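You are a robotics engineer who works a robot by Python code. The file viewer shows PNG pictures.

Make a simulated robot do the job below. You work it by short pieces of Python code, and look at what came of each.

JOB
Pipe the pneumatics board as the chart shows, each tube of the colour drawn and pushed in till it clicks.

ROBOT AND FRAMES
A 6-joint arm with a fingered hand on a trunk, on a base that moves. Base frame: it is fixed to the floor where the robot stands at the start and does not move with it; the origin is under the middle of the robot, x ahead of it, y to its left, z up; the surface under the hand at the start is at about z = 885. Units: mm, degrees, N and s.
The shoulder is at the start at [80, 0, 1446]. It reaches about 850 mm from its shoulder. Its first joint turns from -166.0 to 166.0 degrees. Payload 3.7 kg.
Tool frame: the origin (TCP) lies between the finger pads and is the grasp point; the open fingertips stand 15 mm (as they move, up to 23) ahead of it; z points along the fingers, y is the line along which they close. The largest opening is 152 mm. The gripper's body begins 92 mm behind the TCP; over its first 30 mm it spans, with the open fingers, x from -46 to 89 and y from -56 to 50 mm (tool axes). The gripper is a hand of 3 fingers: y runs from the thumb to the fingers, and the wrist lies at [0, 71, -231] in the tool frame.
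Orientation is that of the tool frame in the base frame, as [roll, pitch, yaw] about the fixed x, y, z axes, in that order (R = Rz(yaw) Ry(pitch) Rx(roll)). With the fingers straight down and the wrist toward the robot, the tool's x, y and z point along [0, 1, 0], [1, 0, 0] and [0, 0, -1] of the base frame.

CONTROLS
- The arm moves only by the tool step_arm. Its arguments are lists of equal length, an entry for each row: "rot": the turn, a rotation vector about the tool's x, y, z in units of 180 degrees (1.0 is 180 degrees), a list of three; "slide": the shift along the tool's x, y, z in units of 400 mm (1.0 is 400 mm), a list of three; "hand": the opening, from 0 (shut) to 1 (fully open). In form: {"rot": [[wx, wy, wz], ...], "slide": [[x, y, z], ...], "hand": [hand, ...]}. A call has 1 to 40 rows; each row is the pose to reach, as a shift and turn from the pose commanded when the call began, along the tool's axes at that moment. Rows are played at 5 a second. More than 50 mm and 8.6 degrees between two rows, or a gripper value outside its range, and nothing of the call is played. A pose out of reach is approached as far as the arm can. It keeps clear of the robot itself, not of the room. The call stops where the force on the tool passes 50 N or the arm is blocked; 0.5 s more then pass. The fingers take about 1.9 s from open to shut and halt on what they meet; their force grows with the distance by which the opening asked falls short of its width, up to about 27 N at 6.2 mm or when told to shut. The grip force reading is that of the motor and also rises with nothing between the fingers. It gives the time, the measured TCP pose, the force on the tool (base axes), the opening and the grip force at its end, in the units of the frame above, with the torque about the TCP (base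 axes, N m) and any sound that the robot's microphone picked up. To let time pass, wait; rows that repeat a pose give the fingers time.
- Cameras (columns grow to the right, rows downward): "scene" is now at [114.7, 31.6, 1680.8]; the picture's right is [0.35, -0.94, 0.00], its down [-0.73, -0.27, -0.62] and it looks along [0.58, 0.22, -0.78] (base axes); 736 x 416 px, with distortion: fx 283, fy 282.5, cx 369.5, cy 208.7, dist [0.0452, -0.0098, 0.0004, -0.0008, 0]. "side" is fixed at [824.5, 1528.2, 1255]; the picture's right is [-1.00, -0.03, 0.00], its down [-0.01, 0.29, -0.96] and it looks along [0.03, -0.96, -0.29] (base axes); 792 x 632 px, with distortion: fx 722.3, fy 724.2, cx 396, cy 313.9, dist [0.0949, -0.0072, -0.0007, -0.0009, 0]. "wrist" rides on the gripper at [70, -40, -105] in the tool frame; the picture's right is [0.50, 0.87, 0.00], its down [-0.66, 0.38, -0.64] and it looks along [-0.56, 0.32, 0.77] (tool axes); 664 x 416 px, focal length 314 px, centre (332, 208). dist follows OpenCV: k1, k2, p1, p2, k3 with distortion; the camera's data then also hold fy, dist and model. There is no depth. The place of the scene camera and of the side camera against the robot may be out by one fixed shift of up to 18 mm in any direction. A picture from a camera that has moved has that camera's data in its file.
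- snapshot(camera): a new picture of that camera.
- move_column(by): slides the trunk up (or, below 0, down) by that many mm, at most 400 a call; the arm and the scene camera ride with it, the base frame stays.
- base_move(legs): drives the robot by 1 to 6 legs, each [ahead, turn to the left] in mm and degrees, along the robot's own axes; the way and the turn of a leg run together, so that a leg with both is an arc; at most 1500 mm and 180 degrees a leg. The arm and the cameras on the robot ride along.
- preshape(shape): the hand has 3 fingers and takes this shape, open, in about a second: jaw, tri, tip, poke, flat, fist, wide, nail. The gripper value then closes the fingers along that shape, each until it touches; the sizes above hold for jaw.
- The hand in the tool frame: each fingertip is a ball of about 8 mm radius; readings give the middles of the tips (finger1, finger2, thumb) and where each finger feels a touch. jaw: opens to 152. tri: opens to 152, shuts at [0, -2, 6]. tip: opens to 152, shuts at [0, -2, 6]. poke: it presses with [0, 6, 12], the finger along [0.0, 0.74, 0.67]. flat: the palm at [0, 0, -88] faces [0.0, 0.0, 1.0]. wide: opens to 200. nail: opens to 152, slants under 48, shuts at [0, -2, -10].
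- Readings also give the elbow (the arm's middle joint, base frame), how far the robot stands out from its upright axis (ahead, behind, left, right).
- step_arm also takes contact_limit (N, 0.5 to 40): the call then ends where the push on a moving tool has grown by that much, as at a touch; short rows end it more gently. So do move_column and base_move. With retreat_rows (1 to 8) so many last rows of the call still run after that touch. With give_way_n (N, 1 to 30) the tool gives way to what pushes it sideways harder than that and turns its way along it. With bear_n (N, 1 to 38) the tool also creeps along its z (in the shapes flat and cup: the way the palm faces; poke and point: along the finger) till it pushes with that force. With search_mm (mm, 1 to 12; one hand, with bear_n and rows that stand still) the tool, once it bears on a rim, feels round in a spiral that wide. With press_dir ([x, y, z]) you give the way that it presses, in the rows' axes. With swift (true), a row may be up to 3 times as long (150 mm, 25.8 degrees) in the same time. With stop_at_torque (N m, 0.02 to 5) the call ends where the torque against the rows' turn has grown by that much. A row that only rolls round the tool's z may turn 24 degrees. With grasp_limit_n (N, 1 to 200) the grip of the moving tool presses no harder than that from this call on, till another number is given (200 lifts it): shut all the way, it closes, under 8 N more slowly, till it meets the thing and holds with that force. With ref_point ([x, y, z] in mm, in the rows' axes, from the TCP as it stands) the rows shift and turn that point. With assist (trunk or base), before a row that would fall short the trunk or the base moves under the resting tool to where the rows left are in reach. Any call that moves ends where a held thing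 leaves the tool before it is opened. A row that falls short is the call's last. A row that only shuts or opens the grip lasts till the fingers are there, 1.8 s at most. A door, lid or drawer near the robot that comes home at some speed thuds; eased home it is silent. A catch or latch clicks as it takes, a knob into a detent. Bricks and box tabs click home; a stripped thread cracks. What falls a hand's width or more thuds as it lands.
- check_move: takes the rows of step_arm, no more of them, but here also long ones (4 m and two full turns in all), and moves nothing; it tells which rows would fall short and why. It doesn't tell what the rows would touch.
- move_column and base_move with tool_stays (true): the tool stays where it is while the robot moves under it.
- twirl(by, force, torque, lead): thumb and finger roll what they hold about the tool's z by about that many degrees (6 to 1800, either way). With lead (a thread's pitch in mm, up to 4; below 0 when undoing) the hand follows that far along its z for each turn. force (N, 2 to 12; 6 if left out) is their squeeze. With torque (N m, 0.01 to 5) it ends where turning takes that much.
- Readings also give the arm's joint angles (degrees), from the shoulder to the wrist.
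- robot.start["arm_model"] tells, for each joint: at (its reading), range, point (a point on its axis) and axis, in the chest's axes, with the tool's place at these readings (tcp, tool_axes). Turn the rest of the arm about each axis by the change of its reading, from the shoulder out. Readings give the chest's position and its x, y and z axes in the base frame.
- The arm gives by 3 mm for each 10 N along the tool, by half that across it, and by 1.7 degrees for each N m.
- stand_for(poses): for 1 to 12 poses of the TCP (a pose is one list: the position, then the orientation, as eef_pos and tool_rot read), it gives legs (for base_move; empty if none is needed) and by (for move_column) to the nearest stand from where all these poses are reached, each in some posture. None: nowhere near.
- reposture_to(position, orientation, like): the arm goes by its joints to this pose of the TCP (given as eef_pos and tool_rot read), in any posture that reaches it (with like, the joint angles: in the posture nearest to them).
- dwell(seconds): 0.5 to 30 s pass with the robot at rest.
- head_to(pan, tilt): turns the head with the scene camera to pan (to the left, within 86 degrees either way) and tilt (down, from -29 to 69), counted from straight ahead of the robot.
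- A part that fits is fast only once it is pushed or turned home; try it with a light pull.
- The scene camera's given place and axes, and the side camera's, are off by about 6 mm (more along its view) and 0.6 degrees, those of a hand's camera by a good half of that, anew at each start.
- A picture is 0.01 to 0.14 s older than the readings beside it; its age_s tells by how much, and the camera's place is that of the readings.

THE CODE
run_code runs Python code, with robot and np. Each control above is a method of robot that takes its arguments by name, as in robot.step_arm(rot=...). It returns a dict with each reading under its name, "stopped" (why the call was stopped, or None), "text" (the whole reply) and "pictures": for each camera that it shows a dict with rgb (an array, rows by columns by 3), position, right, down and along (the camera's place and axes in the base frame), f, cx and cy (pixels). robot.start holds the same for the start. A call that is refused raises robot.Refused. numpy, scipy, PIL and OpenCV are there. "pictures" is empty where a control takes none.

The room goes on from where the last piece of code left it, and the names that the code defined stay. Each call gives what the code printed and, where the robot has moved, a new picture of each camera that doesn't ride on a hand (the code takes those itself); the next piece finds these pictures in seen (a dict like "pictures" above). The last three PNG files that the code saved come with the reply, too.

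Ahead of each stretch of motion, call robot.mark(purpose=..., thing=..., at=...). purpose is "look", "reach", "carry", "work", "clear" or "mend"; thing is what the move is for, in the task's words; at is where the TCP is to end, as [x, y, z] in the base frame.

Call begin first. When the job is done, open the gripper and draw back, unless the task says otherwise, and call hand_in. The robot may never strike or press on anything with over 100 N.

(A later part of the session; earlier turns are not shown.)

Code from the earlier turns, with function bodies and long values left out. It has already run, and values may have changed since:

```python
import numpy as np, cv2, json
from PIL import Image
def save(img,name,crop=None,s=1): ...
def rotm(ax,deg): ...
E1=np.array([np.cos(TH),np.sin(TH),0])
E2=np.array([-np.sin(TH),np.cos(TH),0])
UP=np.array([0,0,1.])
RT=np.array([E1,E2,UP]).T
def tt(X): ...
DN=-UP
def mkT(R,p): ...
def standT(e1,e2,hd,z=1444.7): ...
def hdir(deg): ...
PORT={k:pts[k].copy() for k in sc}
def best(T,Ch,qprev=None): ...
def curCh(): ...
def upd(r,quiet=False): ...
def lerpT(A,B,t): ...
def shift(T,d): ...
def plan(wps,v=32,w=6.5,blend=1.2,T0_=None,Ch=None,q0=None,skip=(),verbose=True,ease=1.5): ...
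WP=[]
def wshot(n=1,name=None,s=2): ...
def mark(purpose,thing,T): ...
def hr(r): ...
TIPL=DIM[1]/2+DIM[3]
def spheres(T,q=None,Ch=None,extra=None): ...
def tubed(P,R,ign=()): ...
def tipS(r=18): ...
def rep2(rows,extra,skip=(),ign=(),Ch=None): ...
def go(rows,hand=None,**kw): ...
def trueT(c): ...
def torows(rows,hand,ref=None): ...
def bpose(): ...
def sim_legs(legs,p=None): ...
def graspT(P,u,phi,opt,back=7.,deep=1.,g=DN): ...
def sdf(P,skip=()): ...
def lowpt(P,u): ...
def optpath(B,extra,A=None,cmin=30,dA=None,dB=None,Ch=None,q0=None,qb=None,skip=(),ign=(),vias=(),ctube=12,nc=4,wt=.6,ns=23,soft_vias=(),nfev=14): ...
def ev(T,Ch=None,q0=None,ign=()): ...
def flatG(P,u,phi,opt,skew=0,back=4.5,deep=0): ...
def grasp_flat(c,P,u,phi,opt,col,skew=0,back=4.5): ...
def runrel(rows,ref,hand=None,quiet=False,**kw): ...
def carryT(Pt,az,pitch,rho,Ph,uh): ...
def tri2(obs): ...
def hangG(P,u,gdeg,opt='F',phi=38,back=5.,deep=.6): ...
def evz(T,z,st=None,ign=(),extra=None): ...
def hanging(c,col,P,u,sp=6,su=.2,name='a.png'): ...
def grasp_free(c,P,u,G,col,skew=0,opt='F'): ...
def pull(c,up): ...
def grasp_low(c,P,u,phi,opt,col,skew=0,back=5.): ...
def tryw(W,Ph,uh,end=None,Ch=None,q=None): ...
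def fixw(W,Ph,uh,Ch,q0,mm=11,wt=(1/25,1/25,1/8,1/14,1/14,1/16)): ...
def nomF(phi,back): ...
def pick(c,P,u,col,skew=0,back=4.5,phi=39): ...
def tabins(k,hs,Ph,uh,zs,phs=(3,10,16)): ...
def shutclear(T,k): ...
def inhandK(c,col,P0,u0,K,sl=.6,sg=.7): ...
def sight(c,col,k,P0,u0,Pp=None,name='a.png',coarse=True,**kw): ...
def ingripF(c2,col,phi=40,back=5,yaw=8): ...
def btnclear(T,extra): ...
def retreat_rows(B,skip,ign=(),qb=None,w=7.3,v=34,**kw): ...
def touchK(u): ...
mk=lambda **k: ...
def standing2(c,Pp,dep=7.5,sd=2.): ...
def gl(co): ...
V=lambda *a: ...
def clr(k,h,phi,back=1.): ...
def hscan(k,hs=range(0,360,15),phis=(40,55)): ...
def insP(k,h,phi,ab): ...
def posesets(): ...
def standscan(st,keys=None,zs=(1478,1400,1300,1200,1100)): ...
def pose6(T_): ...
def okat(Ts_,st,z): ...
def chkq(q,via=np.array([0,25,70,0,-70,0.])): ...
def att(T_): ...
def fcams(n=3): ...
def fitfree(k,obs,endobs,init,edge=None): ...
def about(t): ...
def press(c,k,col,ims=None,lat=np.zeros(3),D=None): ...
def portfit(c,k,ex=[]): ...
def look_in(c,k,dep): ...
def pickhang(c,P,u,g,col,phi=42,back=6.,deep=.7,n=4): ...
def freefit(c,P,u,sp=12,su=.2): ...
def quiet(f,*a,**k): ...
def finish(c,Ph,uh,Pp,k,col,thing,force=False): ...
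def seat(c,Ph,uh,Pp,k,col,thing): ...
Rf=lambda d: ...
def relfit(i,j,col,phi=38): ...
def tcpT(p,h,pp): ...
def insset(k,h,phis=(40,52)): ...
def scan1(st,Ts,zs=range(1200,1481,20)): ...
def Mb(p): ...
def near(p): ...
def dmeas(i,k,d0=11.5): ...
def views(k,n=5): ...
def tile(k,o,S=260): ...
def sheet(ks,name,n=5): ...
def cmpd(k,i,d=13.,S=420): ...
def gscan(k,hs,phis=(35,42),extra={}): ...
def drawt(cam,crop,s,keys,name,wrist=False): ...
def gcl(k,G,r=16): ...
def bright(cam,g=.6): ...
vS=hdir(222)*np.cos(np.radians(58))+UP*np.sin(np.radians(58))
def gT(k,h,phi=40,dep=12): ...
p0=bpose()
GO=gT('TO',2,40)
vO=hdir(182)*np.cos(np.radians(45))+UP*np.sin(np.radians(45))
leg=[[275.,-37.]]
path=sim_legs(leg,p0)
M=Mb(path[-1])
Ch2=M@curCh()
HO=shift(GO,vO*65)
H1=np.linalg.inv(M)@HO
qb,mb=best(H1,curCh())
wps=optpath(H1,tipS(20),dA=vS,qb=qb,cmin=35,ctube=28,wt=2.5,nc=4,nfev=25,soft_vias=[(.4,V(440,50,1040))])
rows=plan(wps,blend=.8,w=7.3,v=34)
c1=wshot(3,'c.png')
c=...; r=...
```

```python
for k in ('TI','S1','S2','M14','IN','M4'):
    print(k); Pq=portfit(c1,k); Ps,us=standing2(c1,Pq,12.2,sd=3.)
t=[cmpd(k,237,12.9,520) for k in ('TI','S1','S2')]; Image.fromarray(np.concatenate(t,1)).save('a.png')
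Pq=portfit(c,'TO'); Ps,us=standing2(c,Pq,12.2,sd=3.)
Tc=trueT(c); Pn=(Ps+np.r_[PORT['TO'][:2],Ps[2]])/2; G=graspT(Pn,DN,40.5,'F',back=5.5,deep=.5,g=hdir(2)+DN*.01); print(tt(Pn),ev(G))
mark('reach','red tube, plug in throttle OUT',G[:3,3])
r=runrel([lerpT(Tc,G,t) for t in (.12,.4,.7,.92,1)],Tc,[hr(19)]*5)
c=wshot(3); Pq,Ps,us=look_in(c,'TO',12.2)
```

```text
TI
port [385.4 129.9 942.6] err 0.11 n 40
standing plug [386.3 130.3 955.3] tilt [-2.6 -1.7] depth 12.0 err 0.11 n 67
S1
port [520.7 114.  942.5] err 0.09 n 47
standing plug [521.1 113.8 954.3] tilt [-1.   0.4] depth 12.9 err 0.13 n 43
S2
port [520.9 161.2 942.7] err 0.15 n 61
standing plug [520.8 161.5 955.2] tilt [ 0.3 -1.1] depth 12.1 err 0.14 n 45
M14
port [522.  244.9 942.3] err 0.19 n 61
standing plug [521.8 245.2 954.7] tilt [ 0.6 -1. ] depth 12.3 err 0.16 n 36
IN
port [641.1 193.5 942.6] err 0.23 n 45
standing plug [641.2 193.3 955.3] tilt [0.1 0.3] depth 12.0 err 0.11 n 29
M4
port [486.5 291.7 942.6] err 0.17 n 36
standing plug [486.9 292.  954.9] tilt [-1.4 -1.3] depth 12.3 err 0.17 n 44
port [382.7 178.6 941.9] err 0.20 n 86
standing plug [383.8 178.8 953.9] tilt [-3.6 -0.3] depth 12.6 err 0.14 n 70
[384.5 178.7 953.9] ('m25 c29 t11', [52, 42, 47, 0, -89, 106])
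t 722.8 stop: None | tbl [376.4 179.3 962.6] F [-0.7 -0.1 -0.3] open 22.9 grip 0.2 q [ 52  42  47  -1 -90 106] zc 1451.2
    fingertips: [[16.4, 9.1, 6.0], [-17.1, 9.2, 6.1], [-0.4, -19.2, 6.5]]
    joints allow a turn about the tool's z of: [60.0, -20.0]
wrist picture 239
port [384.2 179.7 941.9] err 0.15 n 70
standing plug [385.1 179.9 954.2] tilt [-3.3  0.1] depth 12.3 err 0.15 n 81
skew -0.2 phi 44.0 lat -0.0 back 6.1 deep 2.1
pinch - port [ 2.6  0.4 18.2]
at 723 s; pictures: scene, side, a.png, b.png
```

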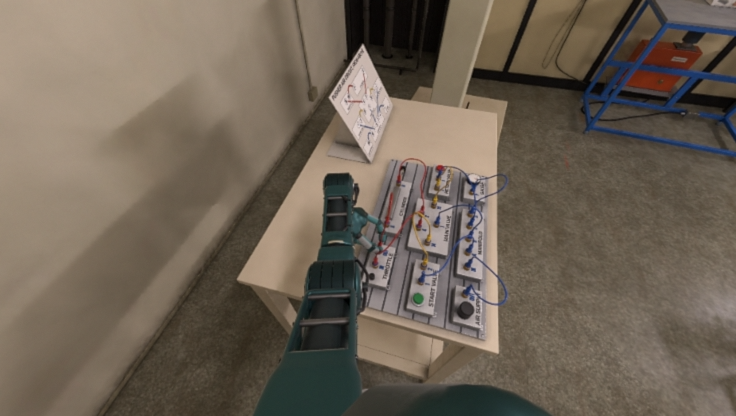

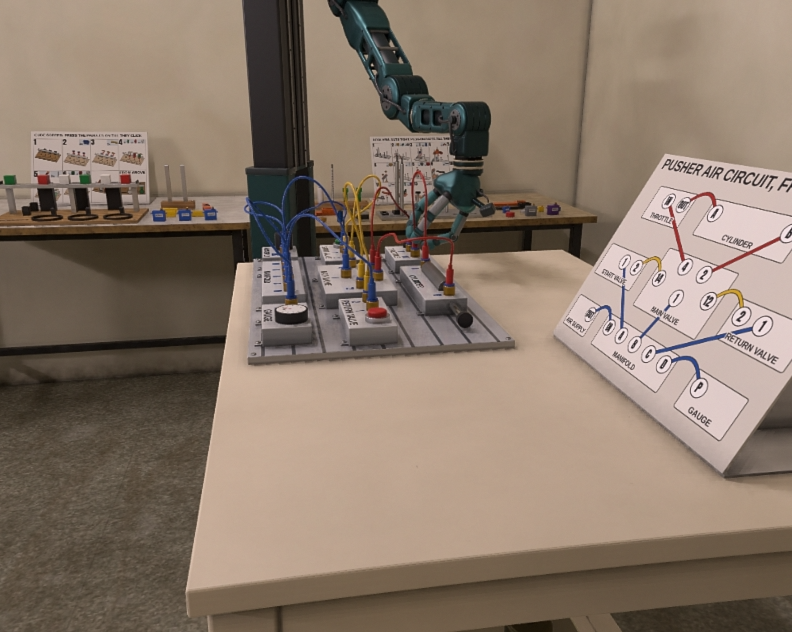

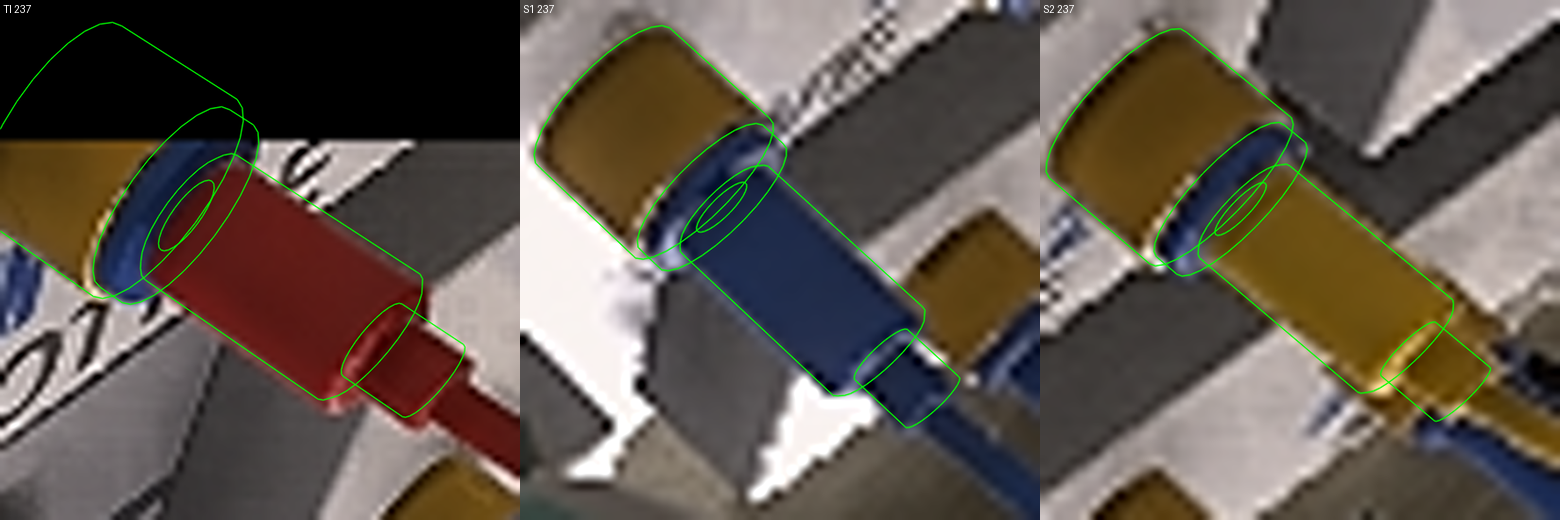

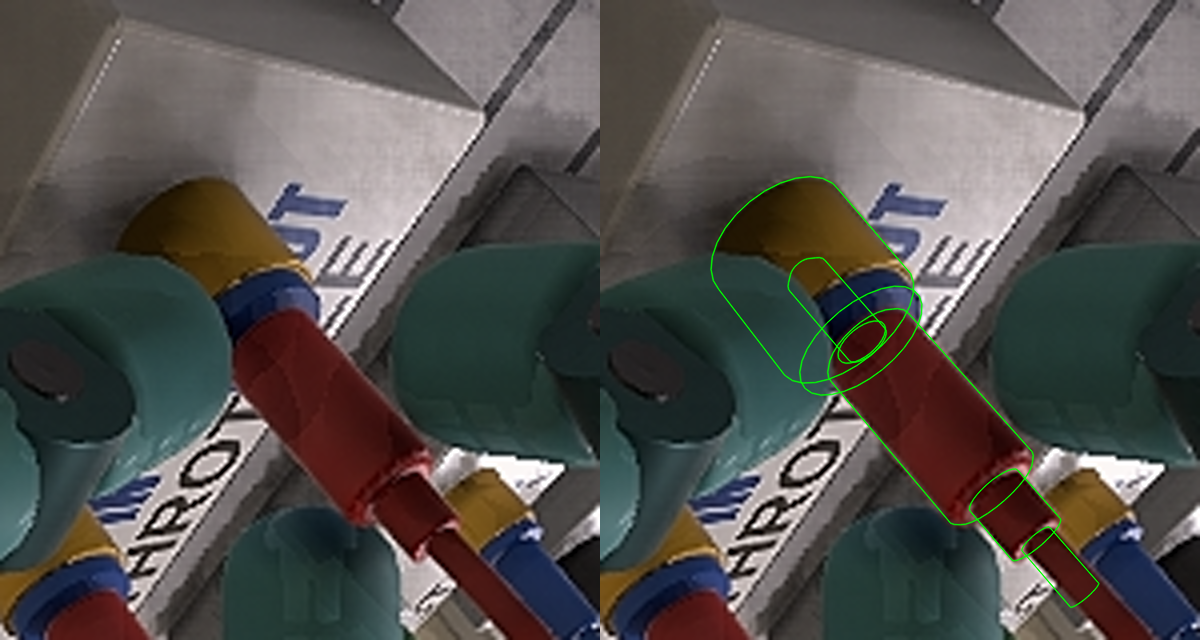

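```python
Tc=trueT(c); G2=shift(Tc,-E1*1.8-E2*.2); r=runrel([G2,G2,G2],Tc,[hr(15),0,0])
c=wshot(2); Pq,Ps,us=look_in(c,'TO',12.0)
if r['touch'][0] is not None and r['touch'][1] is not None and not r['stopped']:
    TP=trueT(c); mark('work','red tube, press plug home in throttle OUT',TP[:3,3]+DN*1)
    r=runrel([shift(TP,DN*z) for z in (4,8,9)],TP,0)
    c=wshot(2); print('moved',(trueT(c)[:3,3]-TP[:3,3])@RT); Pq,Ps,us=look_in(c,'TO',12.3); REF=trueT(c) if r['stopped'] else shift(TP,DN*9)
```

```text
t 724.9 stop: None | tbl [372.5 177.6 963.1] F [-1.9  0.   0.5] open 5.0 grip 10.4 q [ 52  42  47  -1 -90 106] zc 1451.0
    mean force: [-1.49, -0.59, 0.37]
    fingertips: [[11.0, 5.7, 5.0], [-10.5, 6.4, 5.2], [-0.4, -3.1, 4.5]]
    touch: [[5.1, 7.2, 6.1], [-5.1, 6.8, 7.1], [0.5, 1.8, 6.4]]
    joints allow a turn about the tool's z of: [60.0, -20.0]
wrist picture 240
port [385.  179.9 942.3] err 0.14 n 78
standing plug [385.5 180.  955. ] tilt [-2.2 -0.2] depth 12.0 err 0.10 n 22
skew 0.1 phi 42.9 lat 0.1 back 6.0 deep -0.8
pinch - port [-0.9  0.3 18.6]
t 726.0 stop: None | tbl [372.  178.1 957.7] F [-2.8 -0.6  7.5] open 4.9 grip 18.4 q [ 52  43  45  -1 -88 106] zc 1451.2
    fingertips: [[10.4, 6.6, 3.5], [-10.5, 5.5, 5.4], [-0.4, -1.4, 3.3]]
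    touch: [[4.9, 6.6, 9.6], [-5.2, 8.0, 9.1], -]
    joints allow a turn about the tool's z of: [60.0, -20.0]
wrist picture 241
moved [-1.5 -2.1 -6.1]
port [384.2 178.5 942. ] err 0.10 n 65
standing plug [384.8 178.5 954.5] tilt [-2.7 -0.4] depth 12.1 err 0.27 n 27
skew 0.6 phi 43.6 lat -0.5 back 0.3 deep -1.4
pinch - port [-1.5 -0.3 12.9]
at 726 s; pictures: scene, side, b.png
```

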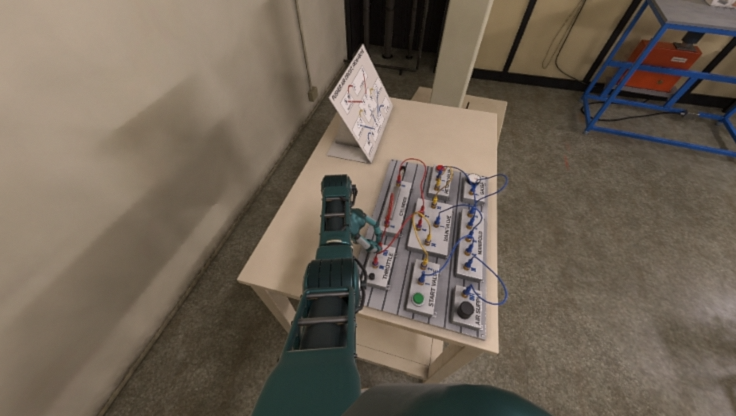

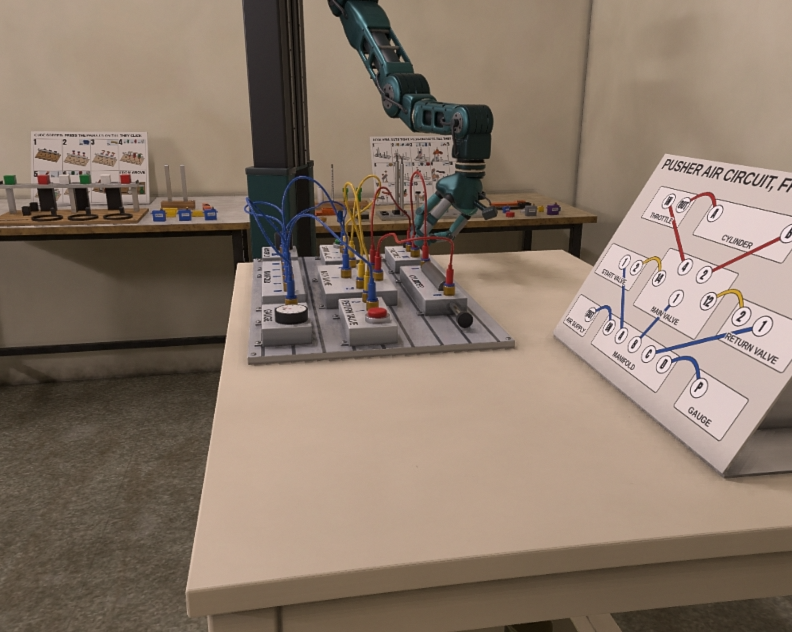

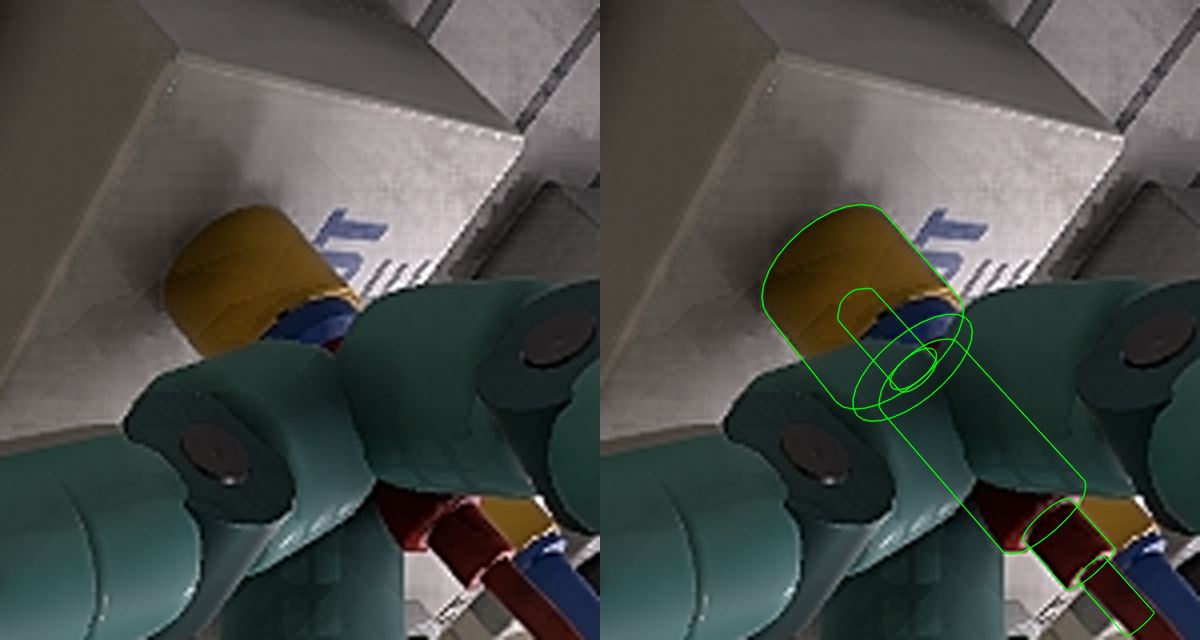

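```python
T=trueT(c); G3=shift(T,UP*5.6+E1*2.5+E2*.3)
mark('mend','red tube, firmer pinch on the plug in throttle OUT',G3[:3,3])
# rows count from the commanded pose, about 3.5 mm lower and 1 mm farther in than the hand stands
ref=shift(T,DN*3.4+E1*.8)
r=runrel([T,lerpT(T,G3,.3),lerpT(T,G3,.85),G3,G3,G3],ref,[hr(15),hr(17),hr(17),hr(17),0,0])
c=wshot(2); Pq,Ps,us=look_in(c,'TO',12.0)
```

```text
t 728.5 stop: None | tbl [374.5 177.5 963. ] F [-2.2 -0.3  0.1] open 4.9 grip 15.4 q [ 52  42  48  -1 -90 106] zc 1450.7
    mean force: [-1.6, -0.73, 0.29]
    fingertips: [[11.0, 6.4, 5.7], [-9.8, 6.3, 5.5], [-0.2, -3.0, 3.1]]
    touch: [[5.9, 8.4, 6.7], [-4.9, 6.6, 6.1], [-0.9, 0.7, 8.3]]
    joints allow a turn about the tool's z of: [60.0, -20.0]
wrist picture 242
port [385.4 177.8 942.1] err 0.14 n 88
standing plug [385.6 178.  954.6] tilt [-0.6 -0.8] depth 12.1 err 0.11 n 23
skew 0.8 phi 41.1 lat -0.8 back 5.9 deep 0.9
pinch - port [ 0.4 -0.4 18.4]
at 728 s; pictures: scene, side, b.png
```

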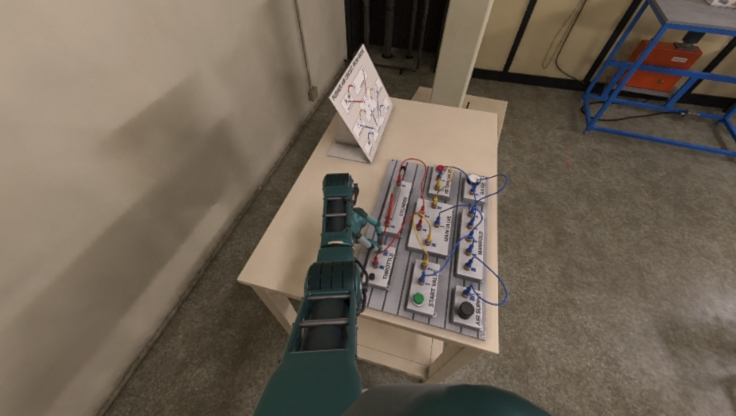

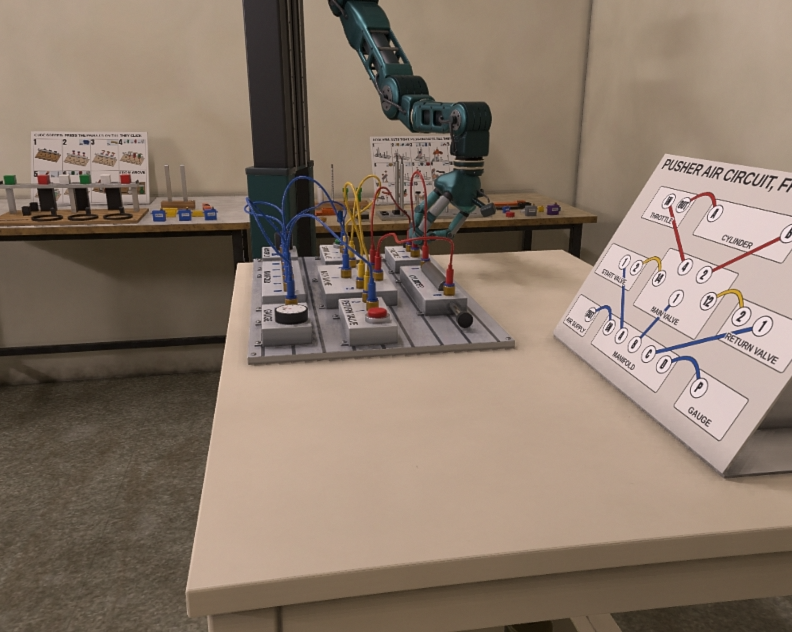

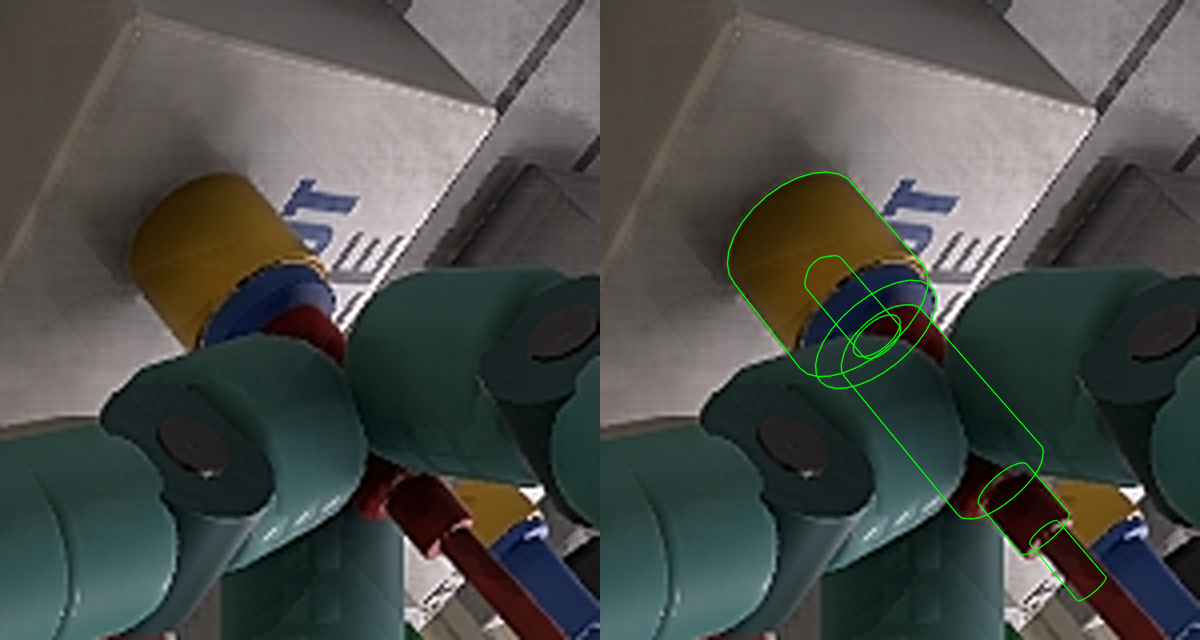

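```python
TP=trueT(c); mark('work','red tube, press plug home in throttle OUT',TP[:3,3]+DN*1)
r=runrel([TP,TP]+[shift(TP,DN*z) for z in (5,9.5,10.5)],TP,0)
c=wshot(2); print('moved',(trueT(c)[:3,3]-TP[:3,3])@RT); Pq,Ps,us=look_in(c,'TO',12.3); REF=trueT(c) if r['stopped'] else shift(TP,DN*10.5)
```

```text
t 730.0 stop: None | tbl [373.2 179.6 960.4] F [-2.6 -1.8 14.5] open 3.9 grip 27.3 q [ 52  43  45  -1 -88 106] zc 1451.6
    fingertips: [[9.2, 5.0, 4.7], [-9.8, 6.3, 5.5], [0.4, 1.0, 0.4]]
    touch: [[4.4, 8.0, 11.1], [-4.9, 7.6, 9.4], [-0.9, 3.6, 7.0]]
    joints allow a turn about the tool's z of: [60.0, -10.0]
wrist picture 243
moved [-1.7  3.1 -2. ]
port [384.9 179.7 943. ] err 0.14 n 73
standing plug [385.6 180.5 955.2] tilt [-2.8 -2.7] depth 12.4 err 0.22 n 24
skew 3.0 phi 44.0 lat -0.5 back 3.4 deep -0.9
pinch - port [-0.8  0.8 15.6]
at 730 s; pictures: scene, side, b.png
```

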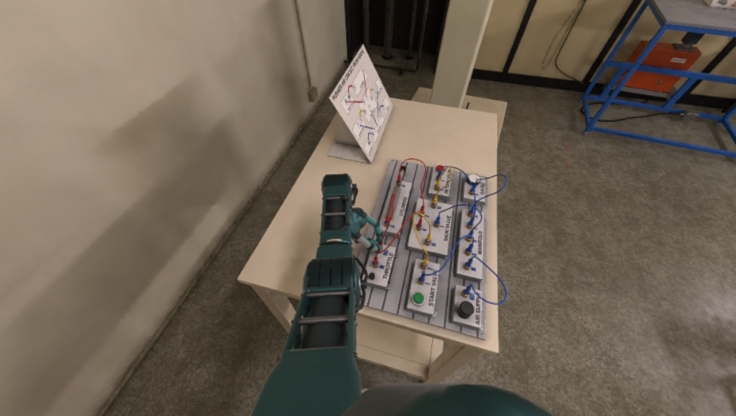

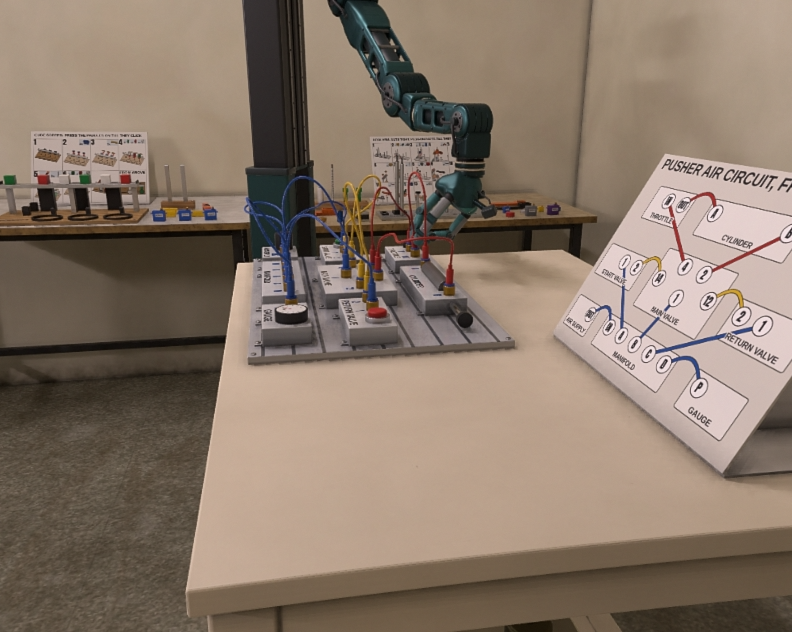

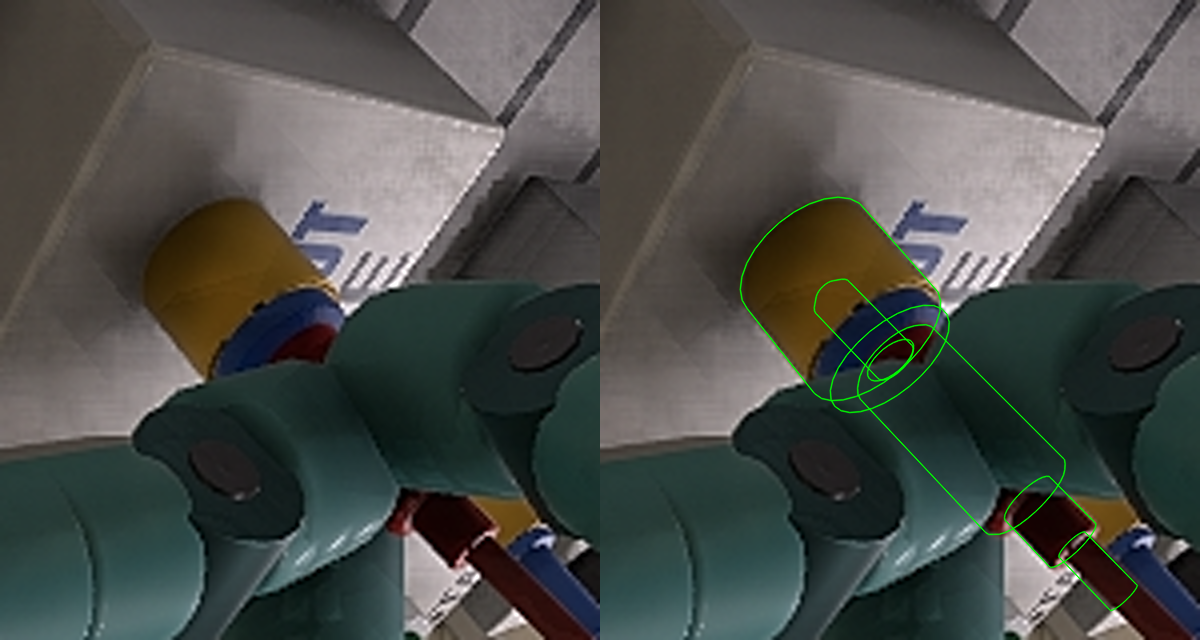

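```python
T=trueT(c); T0u=shift(T,UP*.3+E1*.5-E2*.7); v2=hdir(182)*np.cos(np.radians(35))+UP*np.sin(np.radians(35))
GI=gT('TI',12,42.5); v3=hdir(192)*np.cos(np.radians(35))+UP*np.sin(np.radians(35)); HI=shift(GI,v3*30); A1=shift(T0u,v2*30)
rows=[T0u,T0u,shift(T0u,v2*3),shift(T0u,v2*13),shift(T0u,v2*27),shift(lerpT(A1,HI,.25),v2*6),shift(lerpT(A1,HI,.65),v2*7),shift(lerpT(A1,HI,.93),v2*3),HI]
rep2(rows,tipS(19),('TO',),()); print(ev(HI),ev(GI))
mark('clear','red tube, let go of the plug in throttle OUT',A1[:3,3]); mark('reach','red tube, plug in throttle IN',HI[:3,3])
r=runrel(rows,REF,[0,hr(15),hr(17)]+[hr(19)]*6)
c=wshot(4,'a.png')
for k in ('TO','TI'):
    print(k); Pq=portfit(c,k); Ps,us=standing2(c,Pq,12.4,sd=3.)
t=[cmpd(k,len(WP)-1,12.9,600) for k in ('TO','TI')]; Image.fromarray(np.concatenate(t,1)).save('b.png')
```

```text
path [[373, 179, 961], [373, 179, 961], [370, 179, 963], [362, 179, 968], [351, 178, 976], [343, 164, 982], [343, 141, 983], [347, 124, 981], [349, 121, 980]]
 clear [9, 9, 10, 17, 26, 22, 16, 17, 17]
 tubes [7, 7, 7, 9, 18, 22, 19, 20, 20]
('m11 c66 t35', [46, 29, 74, -2, -104, 102]) ('m14 c37 t17', [49, 28, 72, -2, -101, 99])
t 732.8 stop: None | tbl [349.9 121.1 982.1] F [ 0.2  0.3 -0.2] open 22.3 grip 0.1 q [  46   29   75   -3 -105  102] zc 1450.5
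    fingertips: [[16.8, 9.9, 5.4], [-16.3, 9.5, 6.3], [0.1, -19.5, 6.3]]
    joints allow a turn about the tool's z of: [70.0, -20.0]
wrist picture 244
TO
port [385.4 178.8 942.4] err 0.13 n 106
standing plug [386.7 179.3 954.3] tilt [-5.5 -1.3] depth 12.6 err 0.09 n 102
TI
port [385.1 128.9 942.3] err 0.10 n 100
standing plug [385.2 129.1 955. ] tilt [-0.1 -0.5] depth 12.0 err 0.10 n 52
at 733 s; pictures: scene, side, a.png, b.png
```

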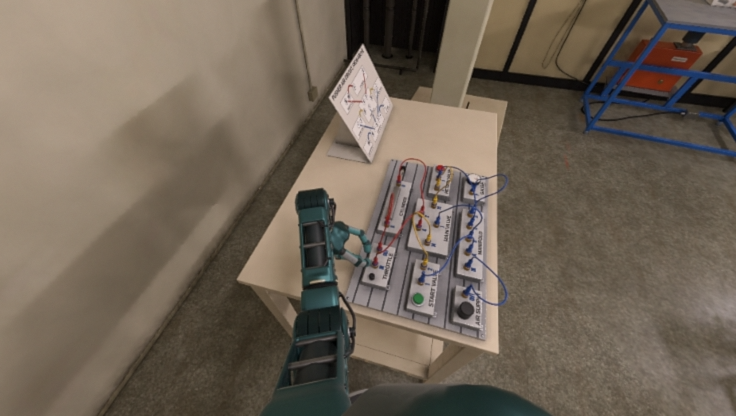

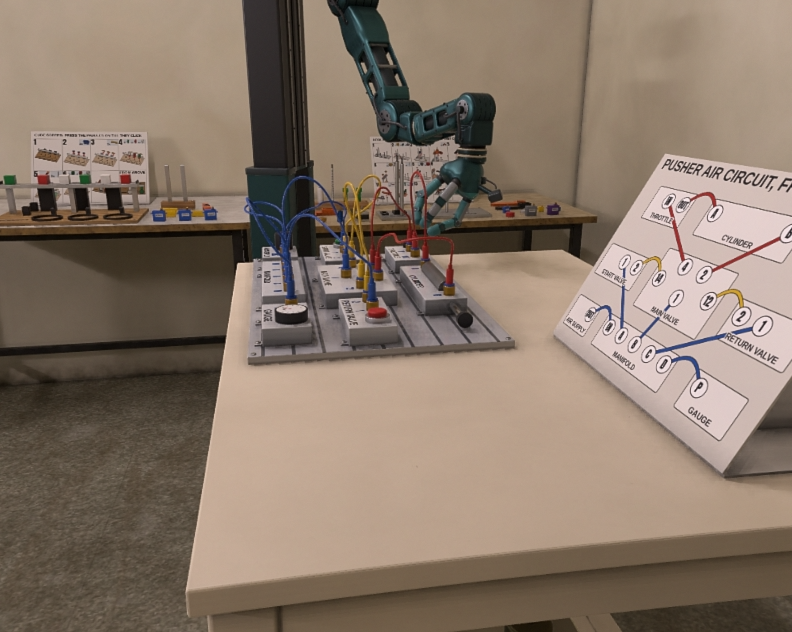

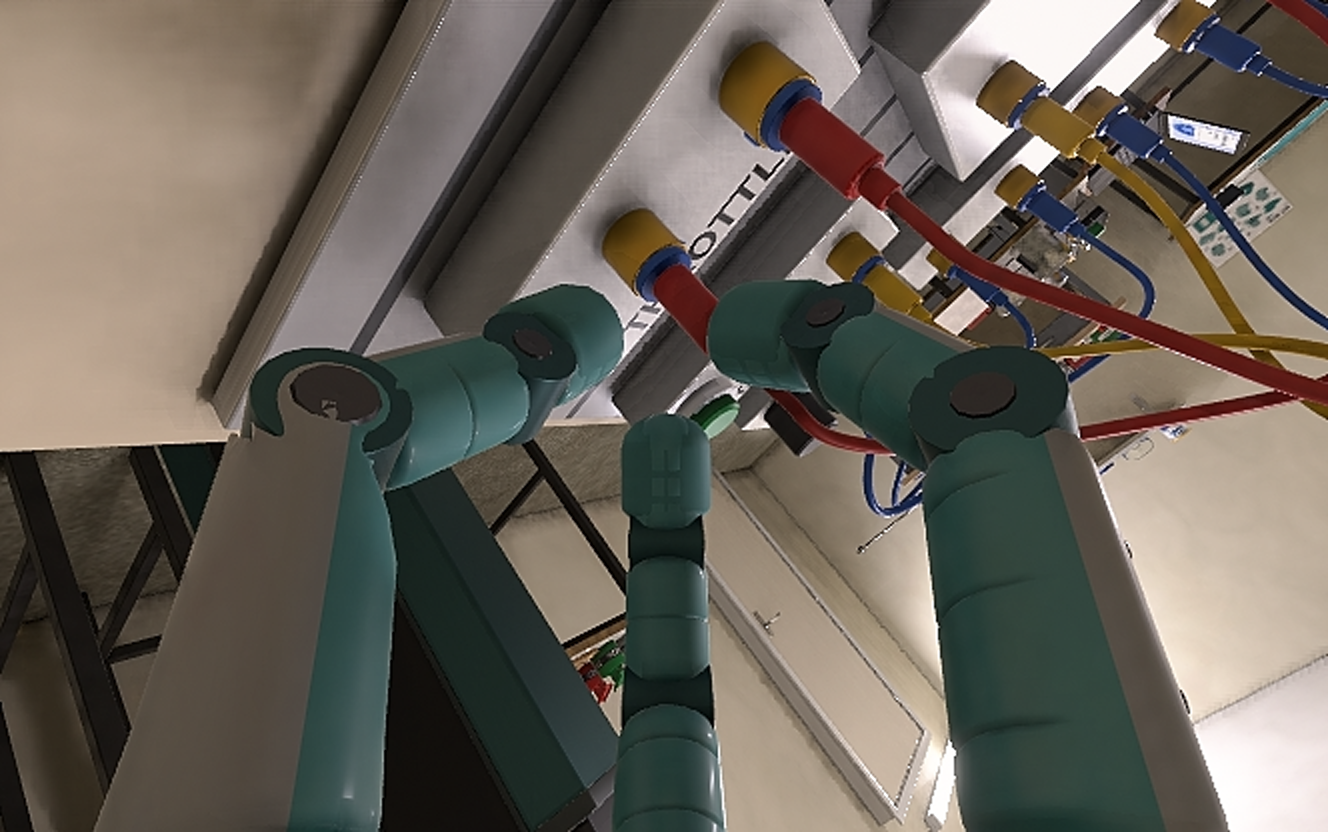

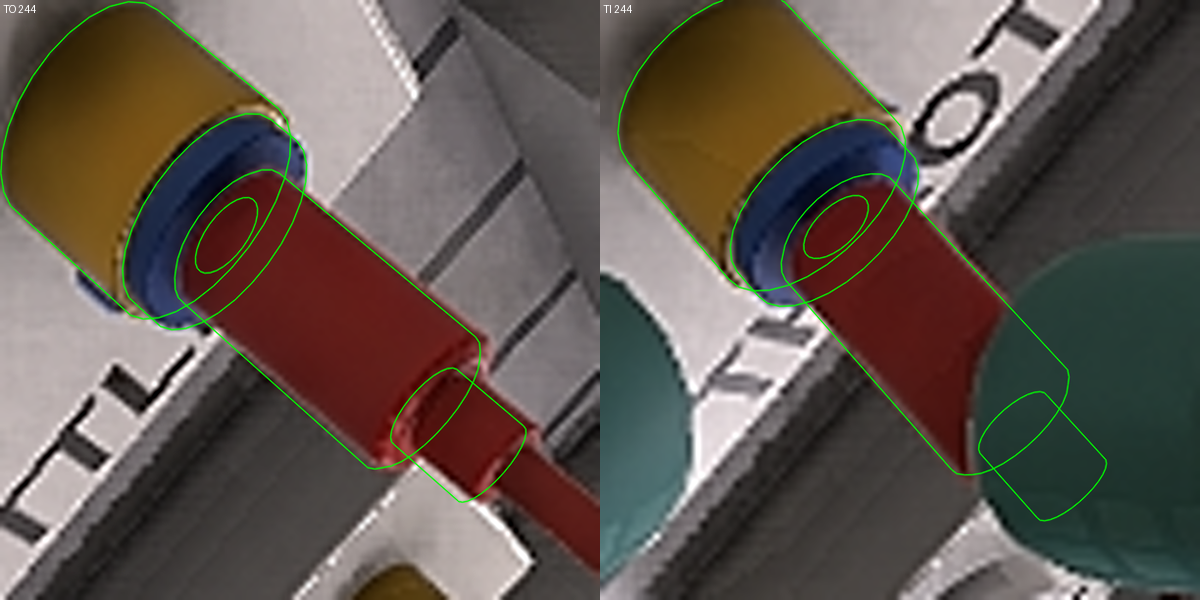

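```python
Tc=trueT(c); Pn=Ps.copy(); G=graspT(Pn,DN,42.5,'F',back=5.5,deep=.5,g=hdir(12)+DN*.01); print(ev(G),gcl('TI',G,19))
mark('reach','red tube, plug in throttle IN',G[:3,3])
r=runrel([lerpT(Tc,G,t) for t in (.2,.55,.88,1)],Tc,[hr(19),hr(19),hr(18),hr(17)])
c=wshot(3); Pq,Ps,us=look_in(c,'TI',12.0)
```

```text
('m13 c36 t17', [49, 28, 74, -3, -101, 99]) (14, 0, {}, 123)
t 734.1 stop: None | tbl [373.  126.8 961.6] F [-0.7 -0.4  0.1] open 16.1 grip 0.0 q [  49   28   74   -3 -101   99] zc 1450.5
    fingertips: [[13.9, 8.6, 6.3], [-14.4, 7.6, 5.7], [0.5, -16.3, 6.2]]
    joints allow a turn about the tool's z of: [70.0, -40.0]
wrist picture 245
port [384.9 129.7 941.7] err 0.21 n 63
standing plug [385.6 129.8 954.8] tilt [-2.5  0.6] depth 11.6 err 0.13 n 44
skew -0.8 phi 45.0 lat -0.2 back 5.0 deep -0.1
pinch - port [ 0.  -0.2 18.1]
at 734 s; pictures: scene, side, b.png
```

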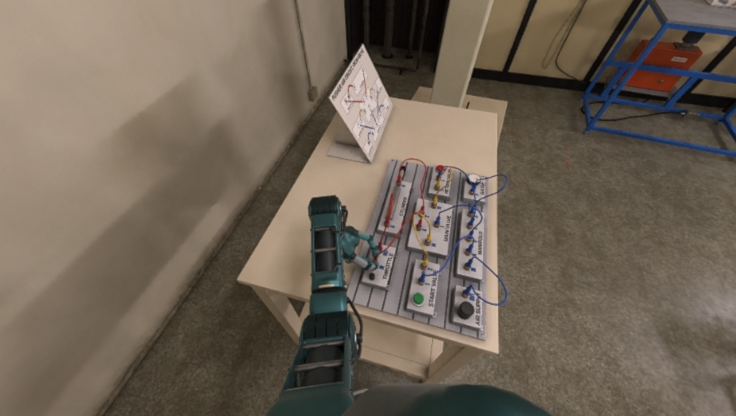

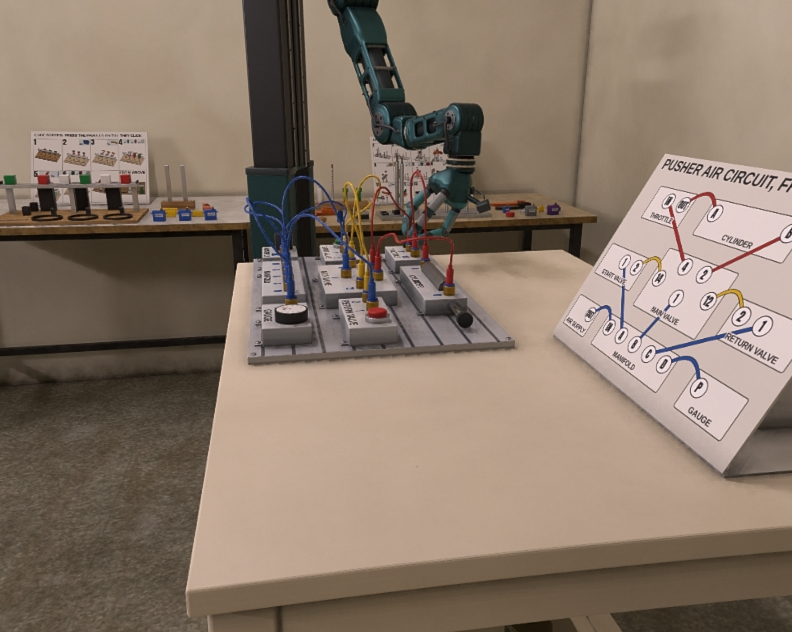

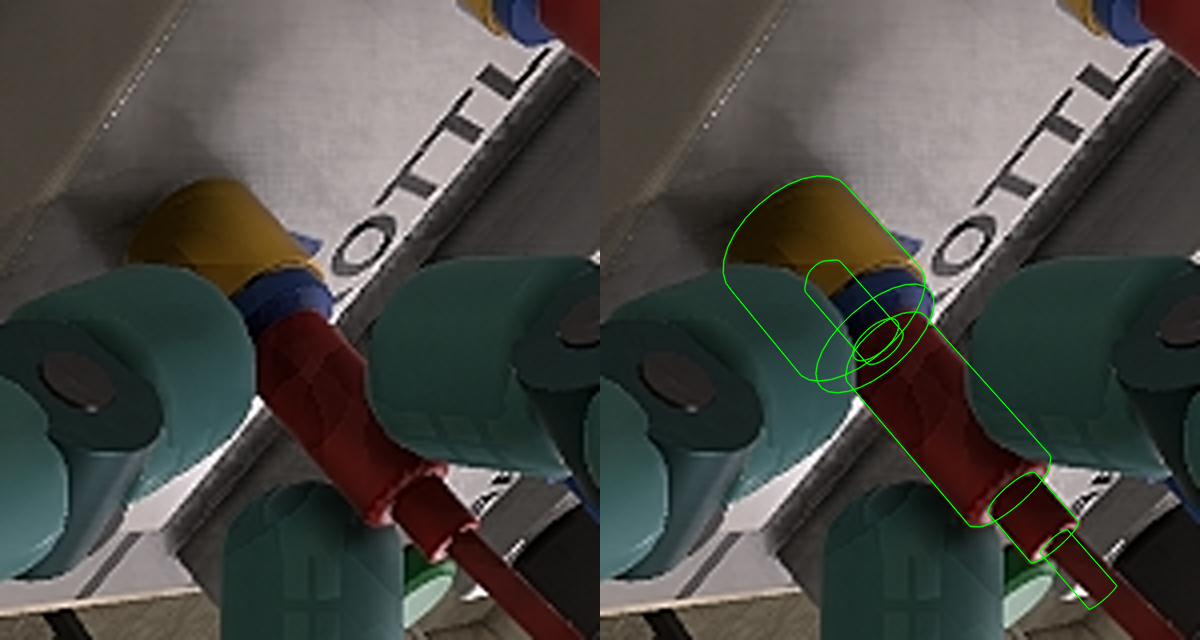

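```python
Tc=trueT(c); G2=shift(Tc,hdir(12)*.6+UP*.5); r=runrel([G2,G2,G2],Tc,[hr(14),0,0])
c=wshot(2); Pq,Ps,us=look_in(c,'TI',11.8)
if r['touch'][0] is not None and r['touch'][1] is not None and not r['stopped']:
    TP=trueT(c); mark('work','red tube, press plug home in throttle IN',TP[:3,3]+DN*1)
    r=runrel(([TP,TP] if r['gripper_force']<22 else [])+[shift(TP,DN*z) for z in (5,9.5,10.5)],TP,0)
    c=wshot(2); print('moved',(trueT(c)[:3,3]-TP[:3,3])@RT); Pq,Ps,us=look_in(c,'TI',12.3); REF=trueT(c) if r['stopped'] else shift(TP,DN*10.5)
```

```text
t 735.2 stop: None | tbl [374.3 126.9 961.7] F [-1.   0.8  0.5] open 13.4 grip 27.4 q [  49   28   74   -3 -101   99] zc 1450.5
    mean force: [-1.17, -0.43, 0.16]
    fingertips: [[10.2, 5.7, 3.4], [-9.9, 6.3, 3.8], [0.1, 0.4, -2.1]]
    touch: [[5.1, 7.9, 7.3], [-4.9, 6.2, 7.1], -]
    joints allow a turn about the tool's z of: [70.0, -40.0]
wrist picture 246
port [384.3 129.9 942.2] err 0.16 n 101
standing plug [384.7 129.9 954.9] tilt [-1.6  0.1] depth 11.9 err 0.14 n 21
skew -0.1 phi 44.3 lat -0.3 back 4.4 deep 0.8
pinch - port [ 0.5 -0.1 17. ]
t 736.2 stop: None | tbl [373.6 127.  960.6] F [-0.7 -2.  15.5] open 13.5 grip 26.5 q [  49   28   72   -3 -100   99] zc 1450.9
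    fingertips: [[10.2, 5.7, 3.4], [-9.9, 6.3, 3.8], [-0.7, 1.1, -2.0]]
    touch: [[5.3, 7.0, 6.6], [-5.5, 6.8, 8.0], -]
    joints allow a turn about the tool's z of: [70.0, -60.0]
wrist picture 247
moved [-0.6 -0.5 -2.1]
port [384.1 128.9 942.2] err 0.14 n 76
standing plug [384.4 129.2 953.8] tilt [-1.2 -0.7] depth 13.0 err 0.10 n 15
skew 1.0 phi 44.5 lat -0.1 back 3.4 deep 0.5
pinch - port [ 0.1  0.4 15. ]
at 736 s; pictures: scene, side, b.png
```

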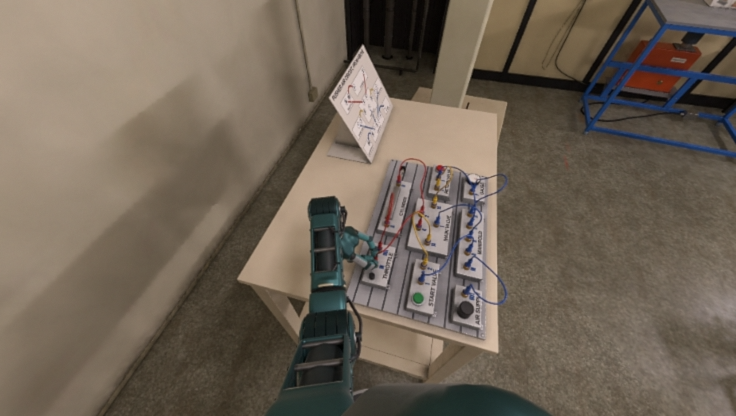

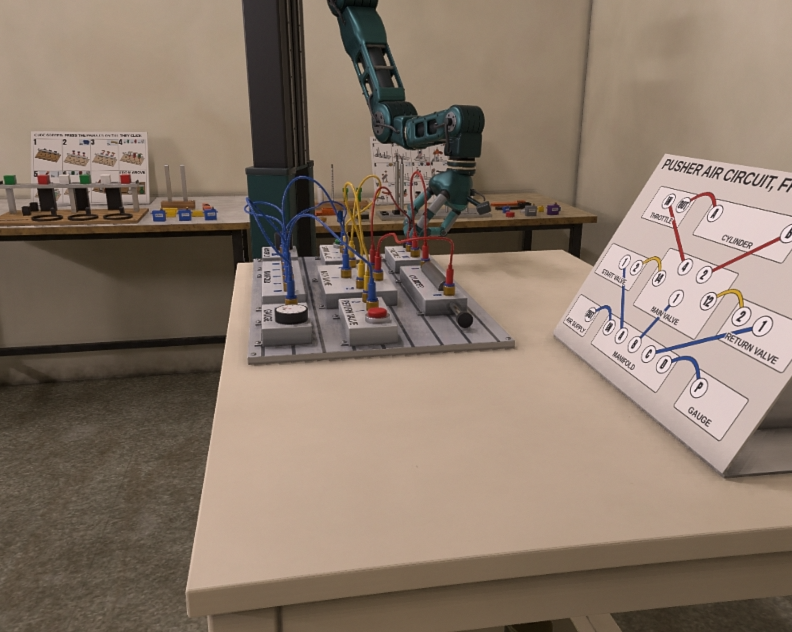

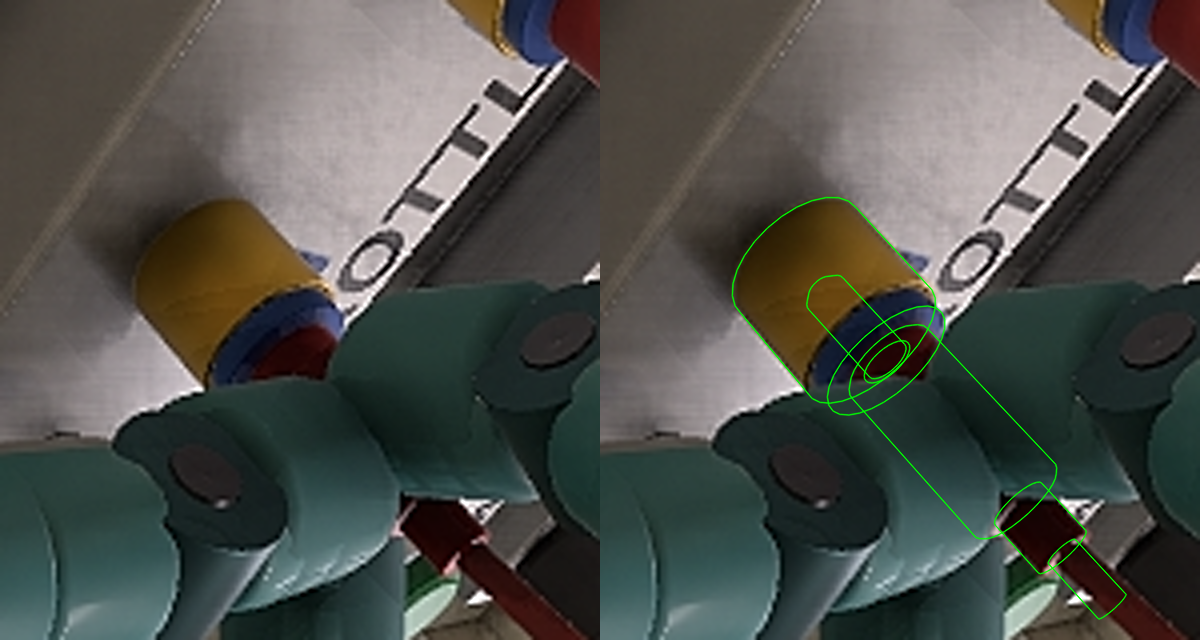

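```python
T=trueT(c); T0u=shift(T,UP*.2-E2*.5); Rf=rotm(np.cross(UP,hdir(12)),-10)
E_=mkT(Rf@T0u[:3,:3],T0u[:3,3]+v3*150); print((E_[:3,2]@RT).round(2),ev(E_))
rows=[T0u,T0u,shift(T0u,v3*3),shift(T0u,v3*13),shift(T0u,v3*30)]+[lerpT(shift(T0u,v3*30),E_,t) for t in (.22,.48,.72,.9,.98,1)]
hs=[0,hr(15),hr(17),hr(19),hr(20),hr(24),hr(32),hr(40),hr(48),hr(56),hr(60)]
print([round((sdf(P_,('TI',))-R_).min()) for T_,h_ in zip(rows,hs) for P_,R_ in [spheres(T_,extra=tipS(8+76*h_+3))]],[round(tubed(*spheres(T_,extra=tipS(8+76*h_+3))).min()) for T_,h_ in zip(rows,hs)])
mark('clear','hand away from the finished board',E_[:3,3])
r=runrel(rows,REF,hs)
c=wshot(4,'c.png'); cs=fcams(6)
save(cs[0]['rgb'],'a.png',(320,140,530,350),6); save(cs[1]['rgb'],'b.png',(230,150,520,370),5)
```

```text
[ 0.8  0.2 -0.6] ('m5 c134 t149', [30, 39, 65, -13, -109, 115])
[14, 9, 9, 17, 31, 51, 78, 95, 100, 99, 97] [7, 8, 9, 11, 21, 43, 72, 101, 123, 131, 132]
t 738.9 stop: None | tbl [ 254.4  100.4 1047.7] F [-0.4  0.1  0.8] open 84.4 grip 0.1 q [  30   39   67  -13 -110  114] zc 1450.3
    fingertips: [[43.4, 25.6, 5.5], [-44.0, 25.0, 5.5], [0.1, -50.9, 6.5]]
    joints allow a turn about the tool's z of: [70.0, -10.0]
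wrist picture 248
at 739 s; pictures: scene, side, c.png, a.png, b.png
```

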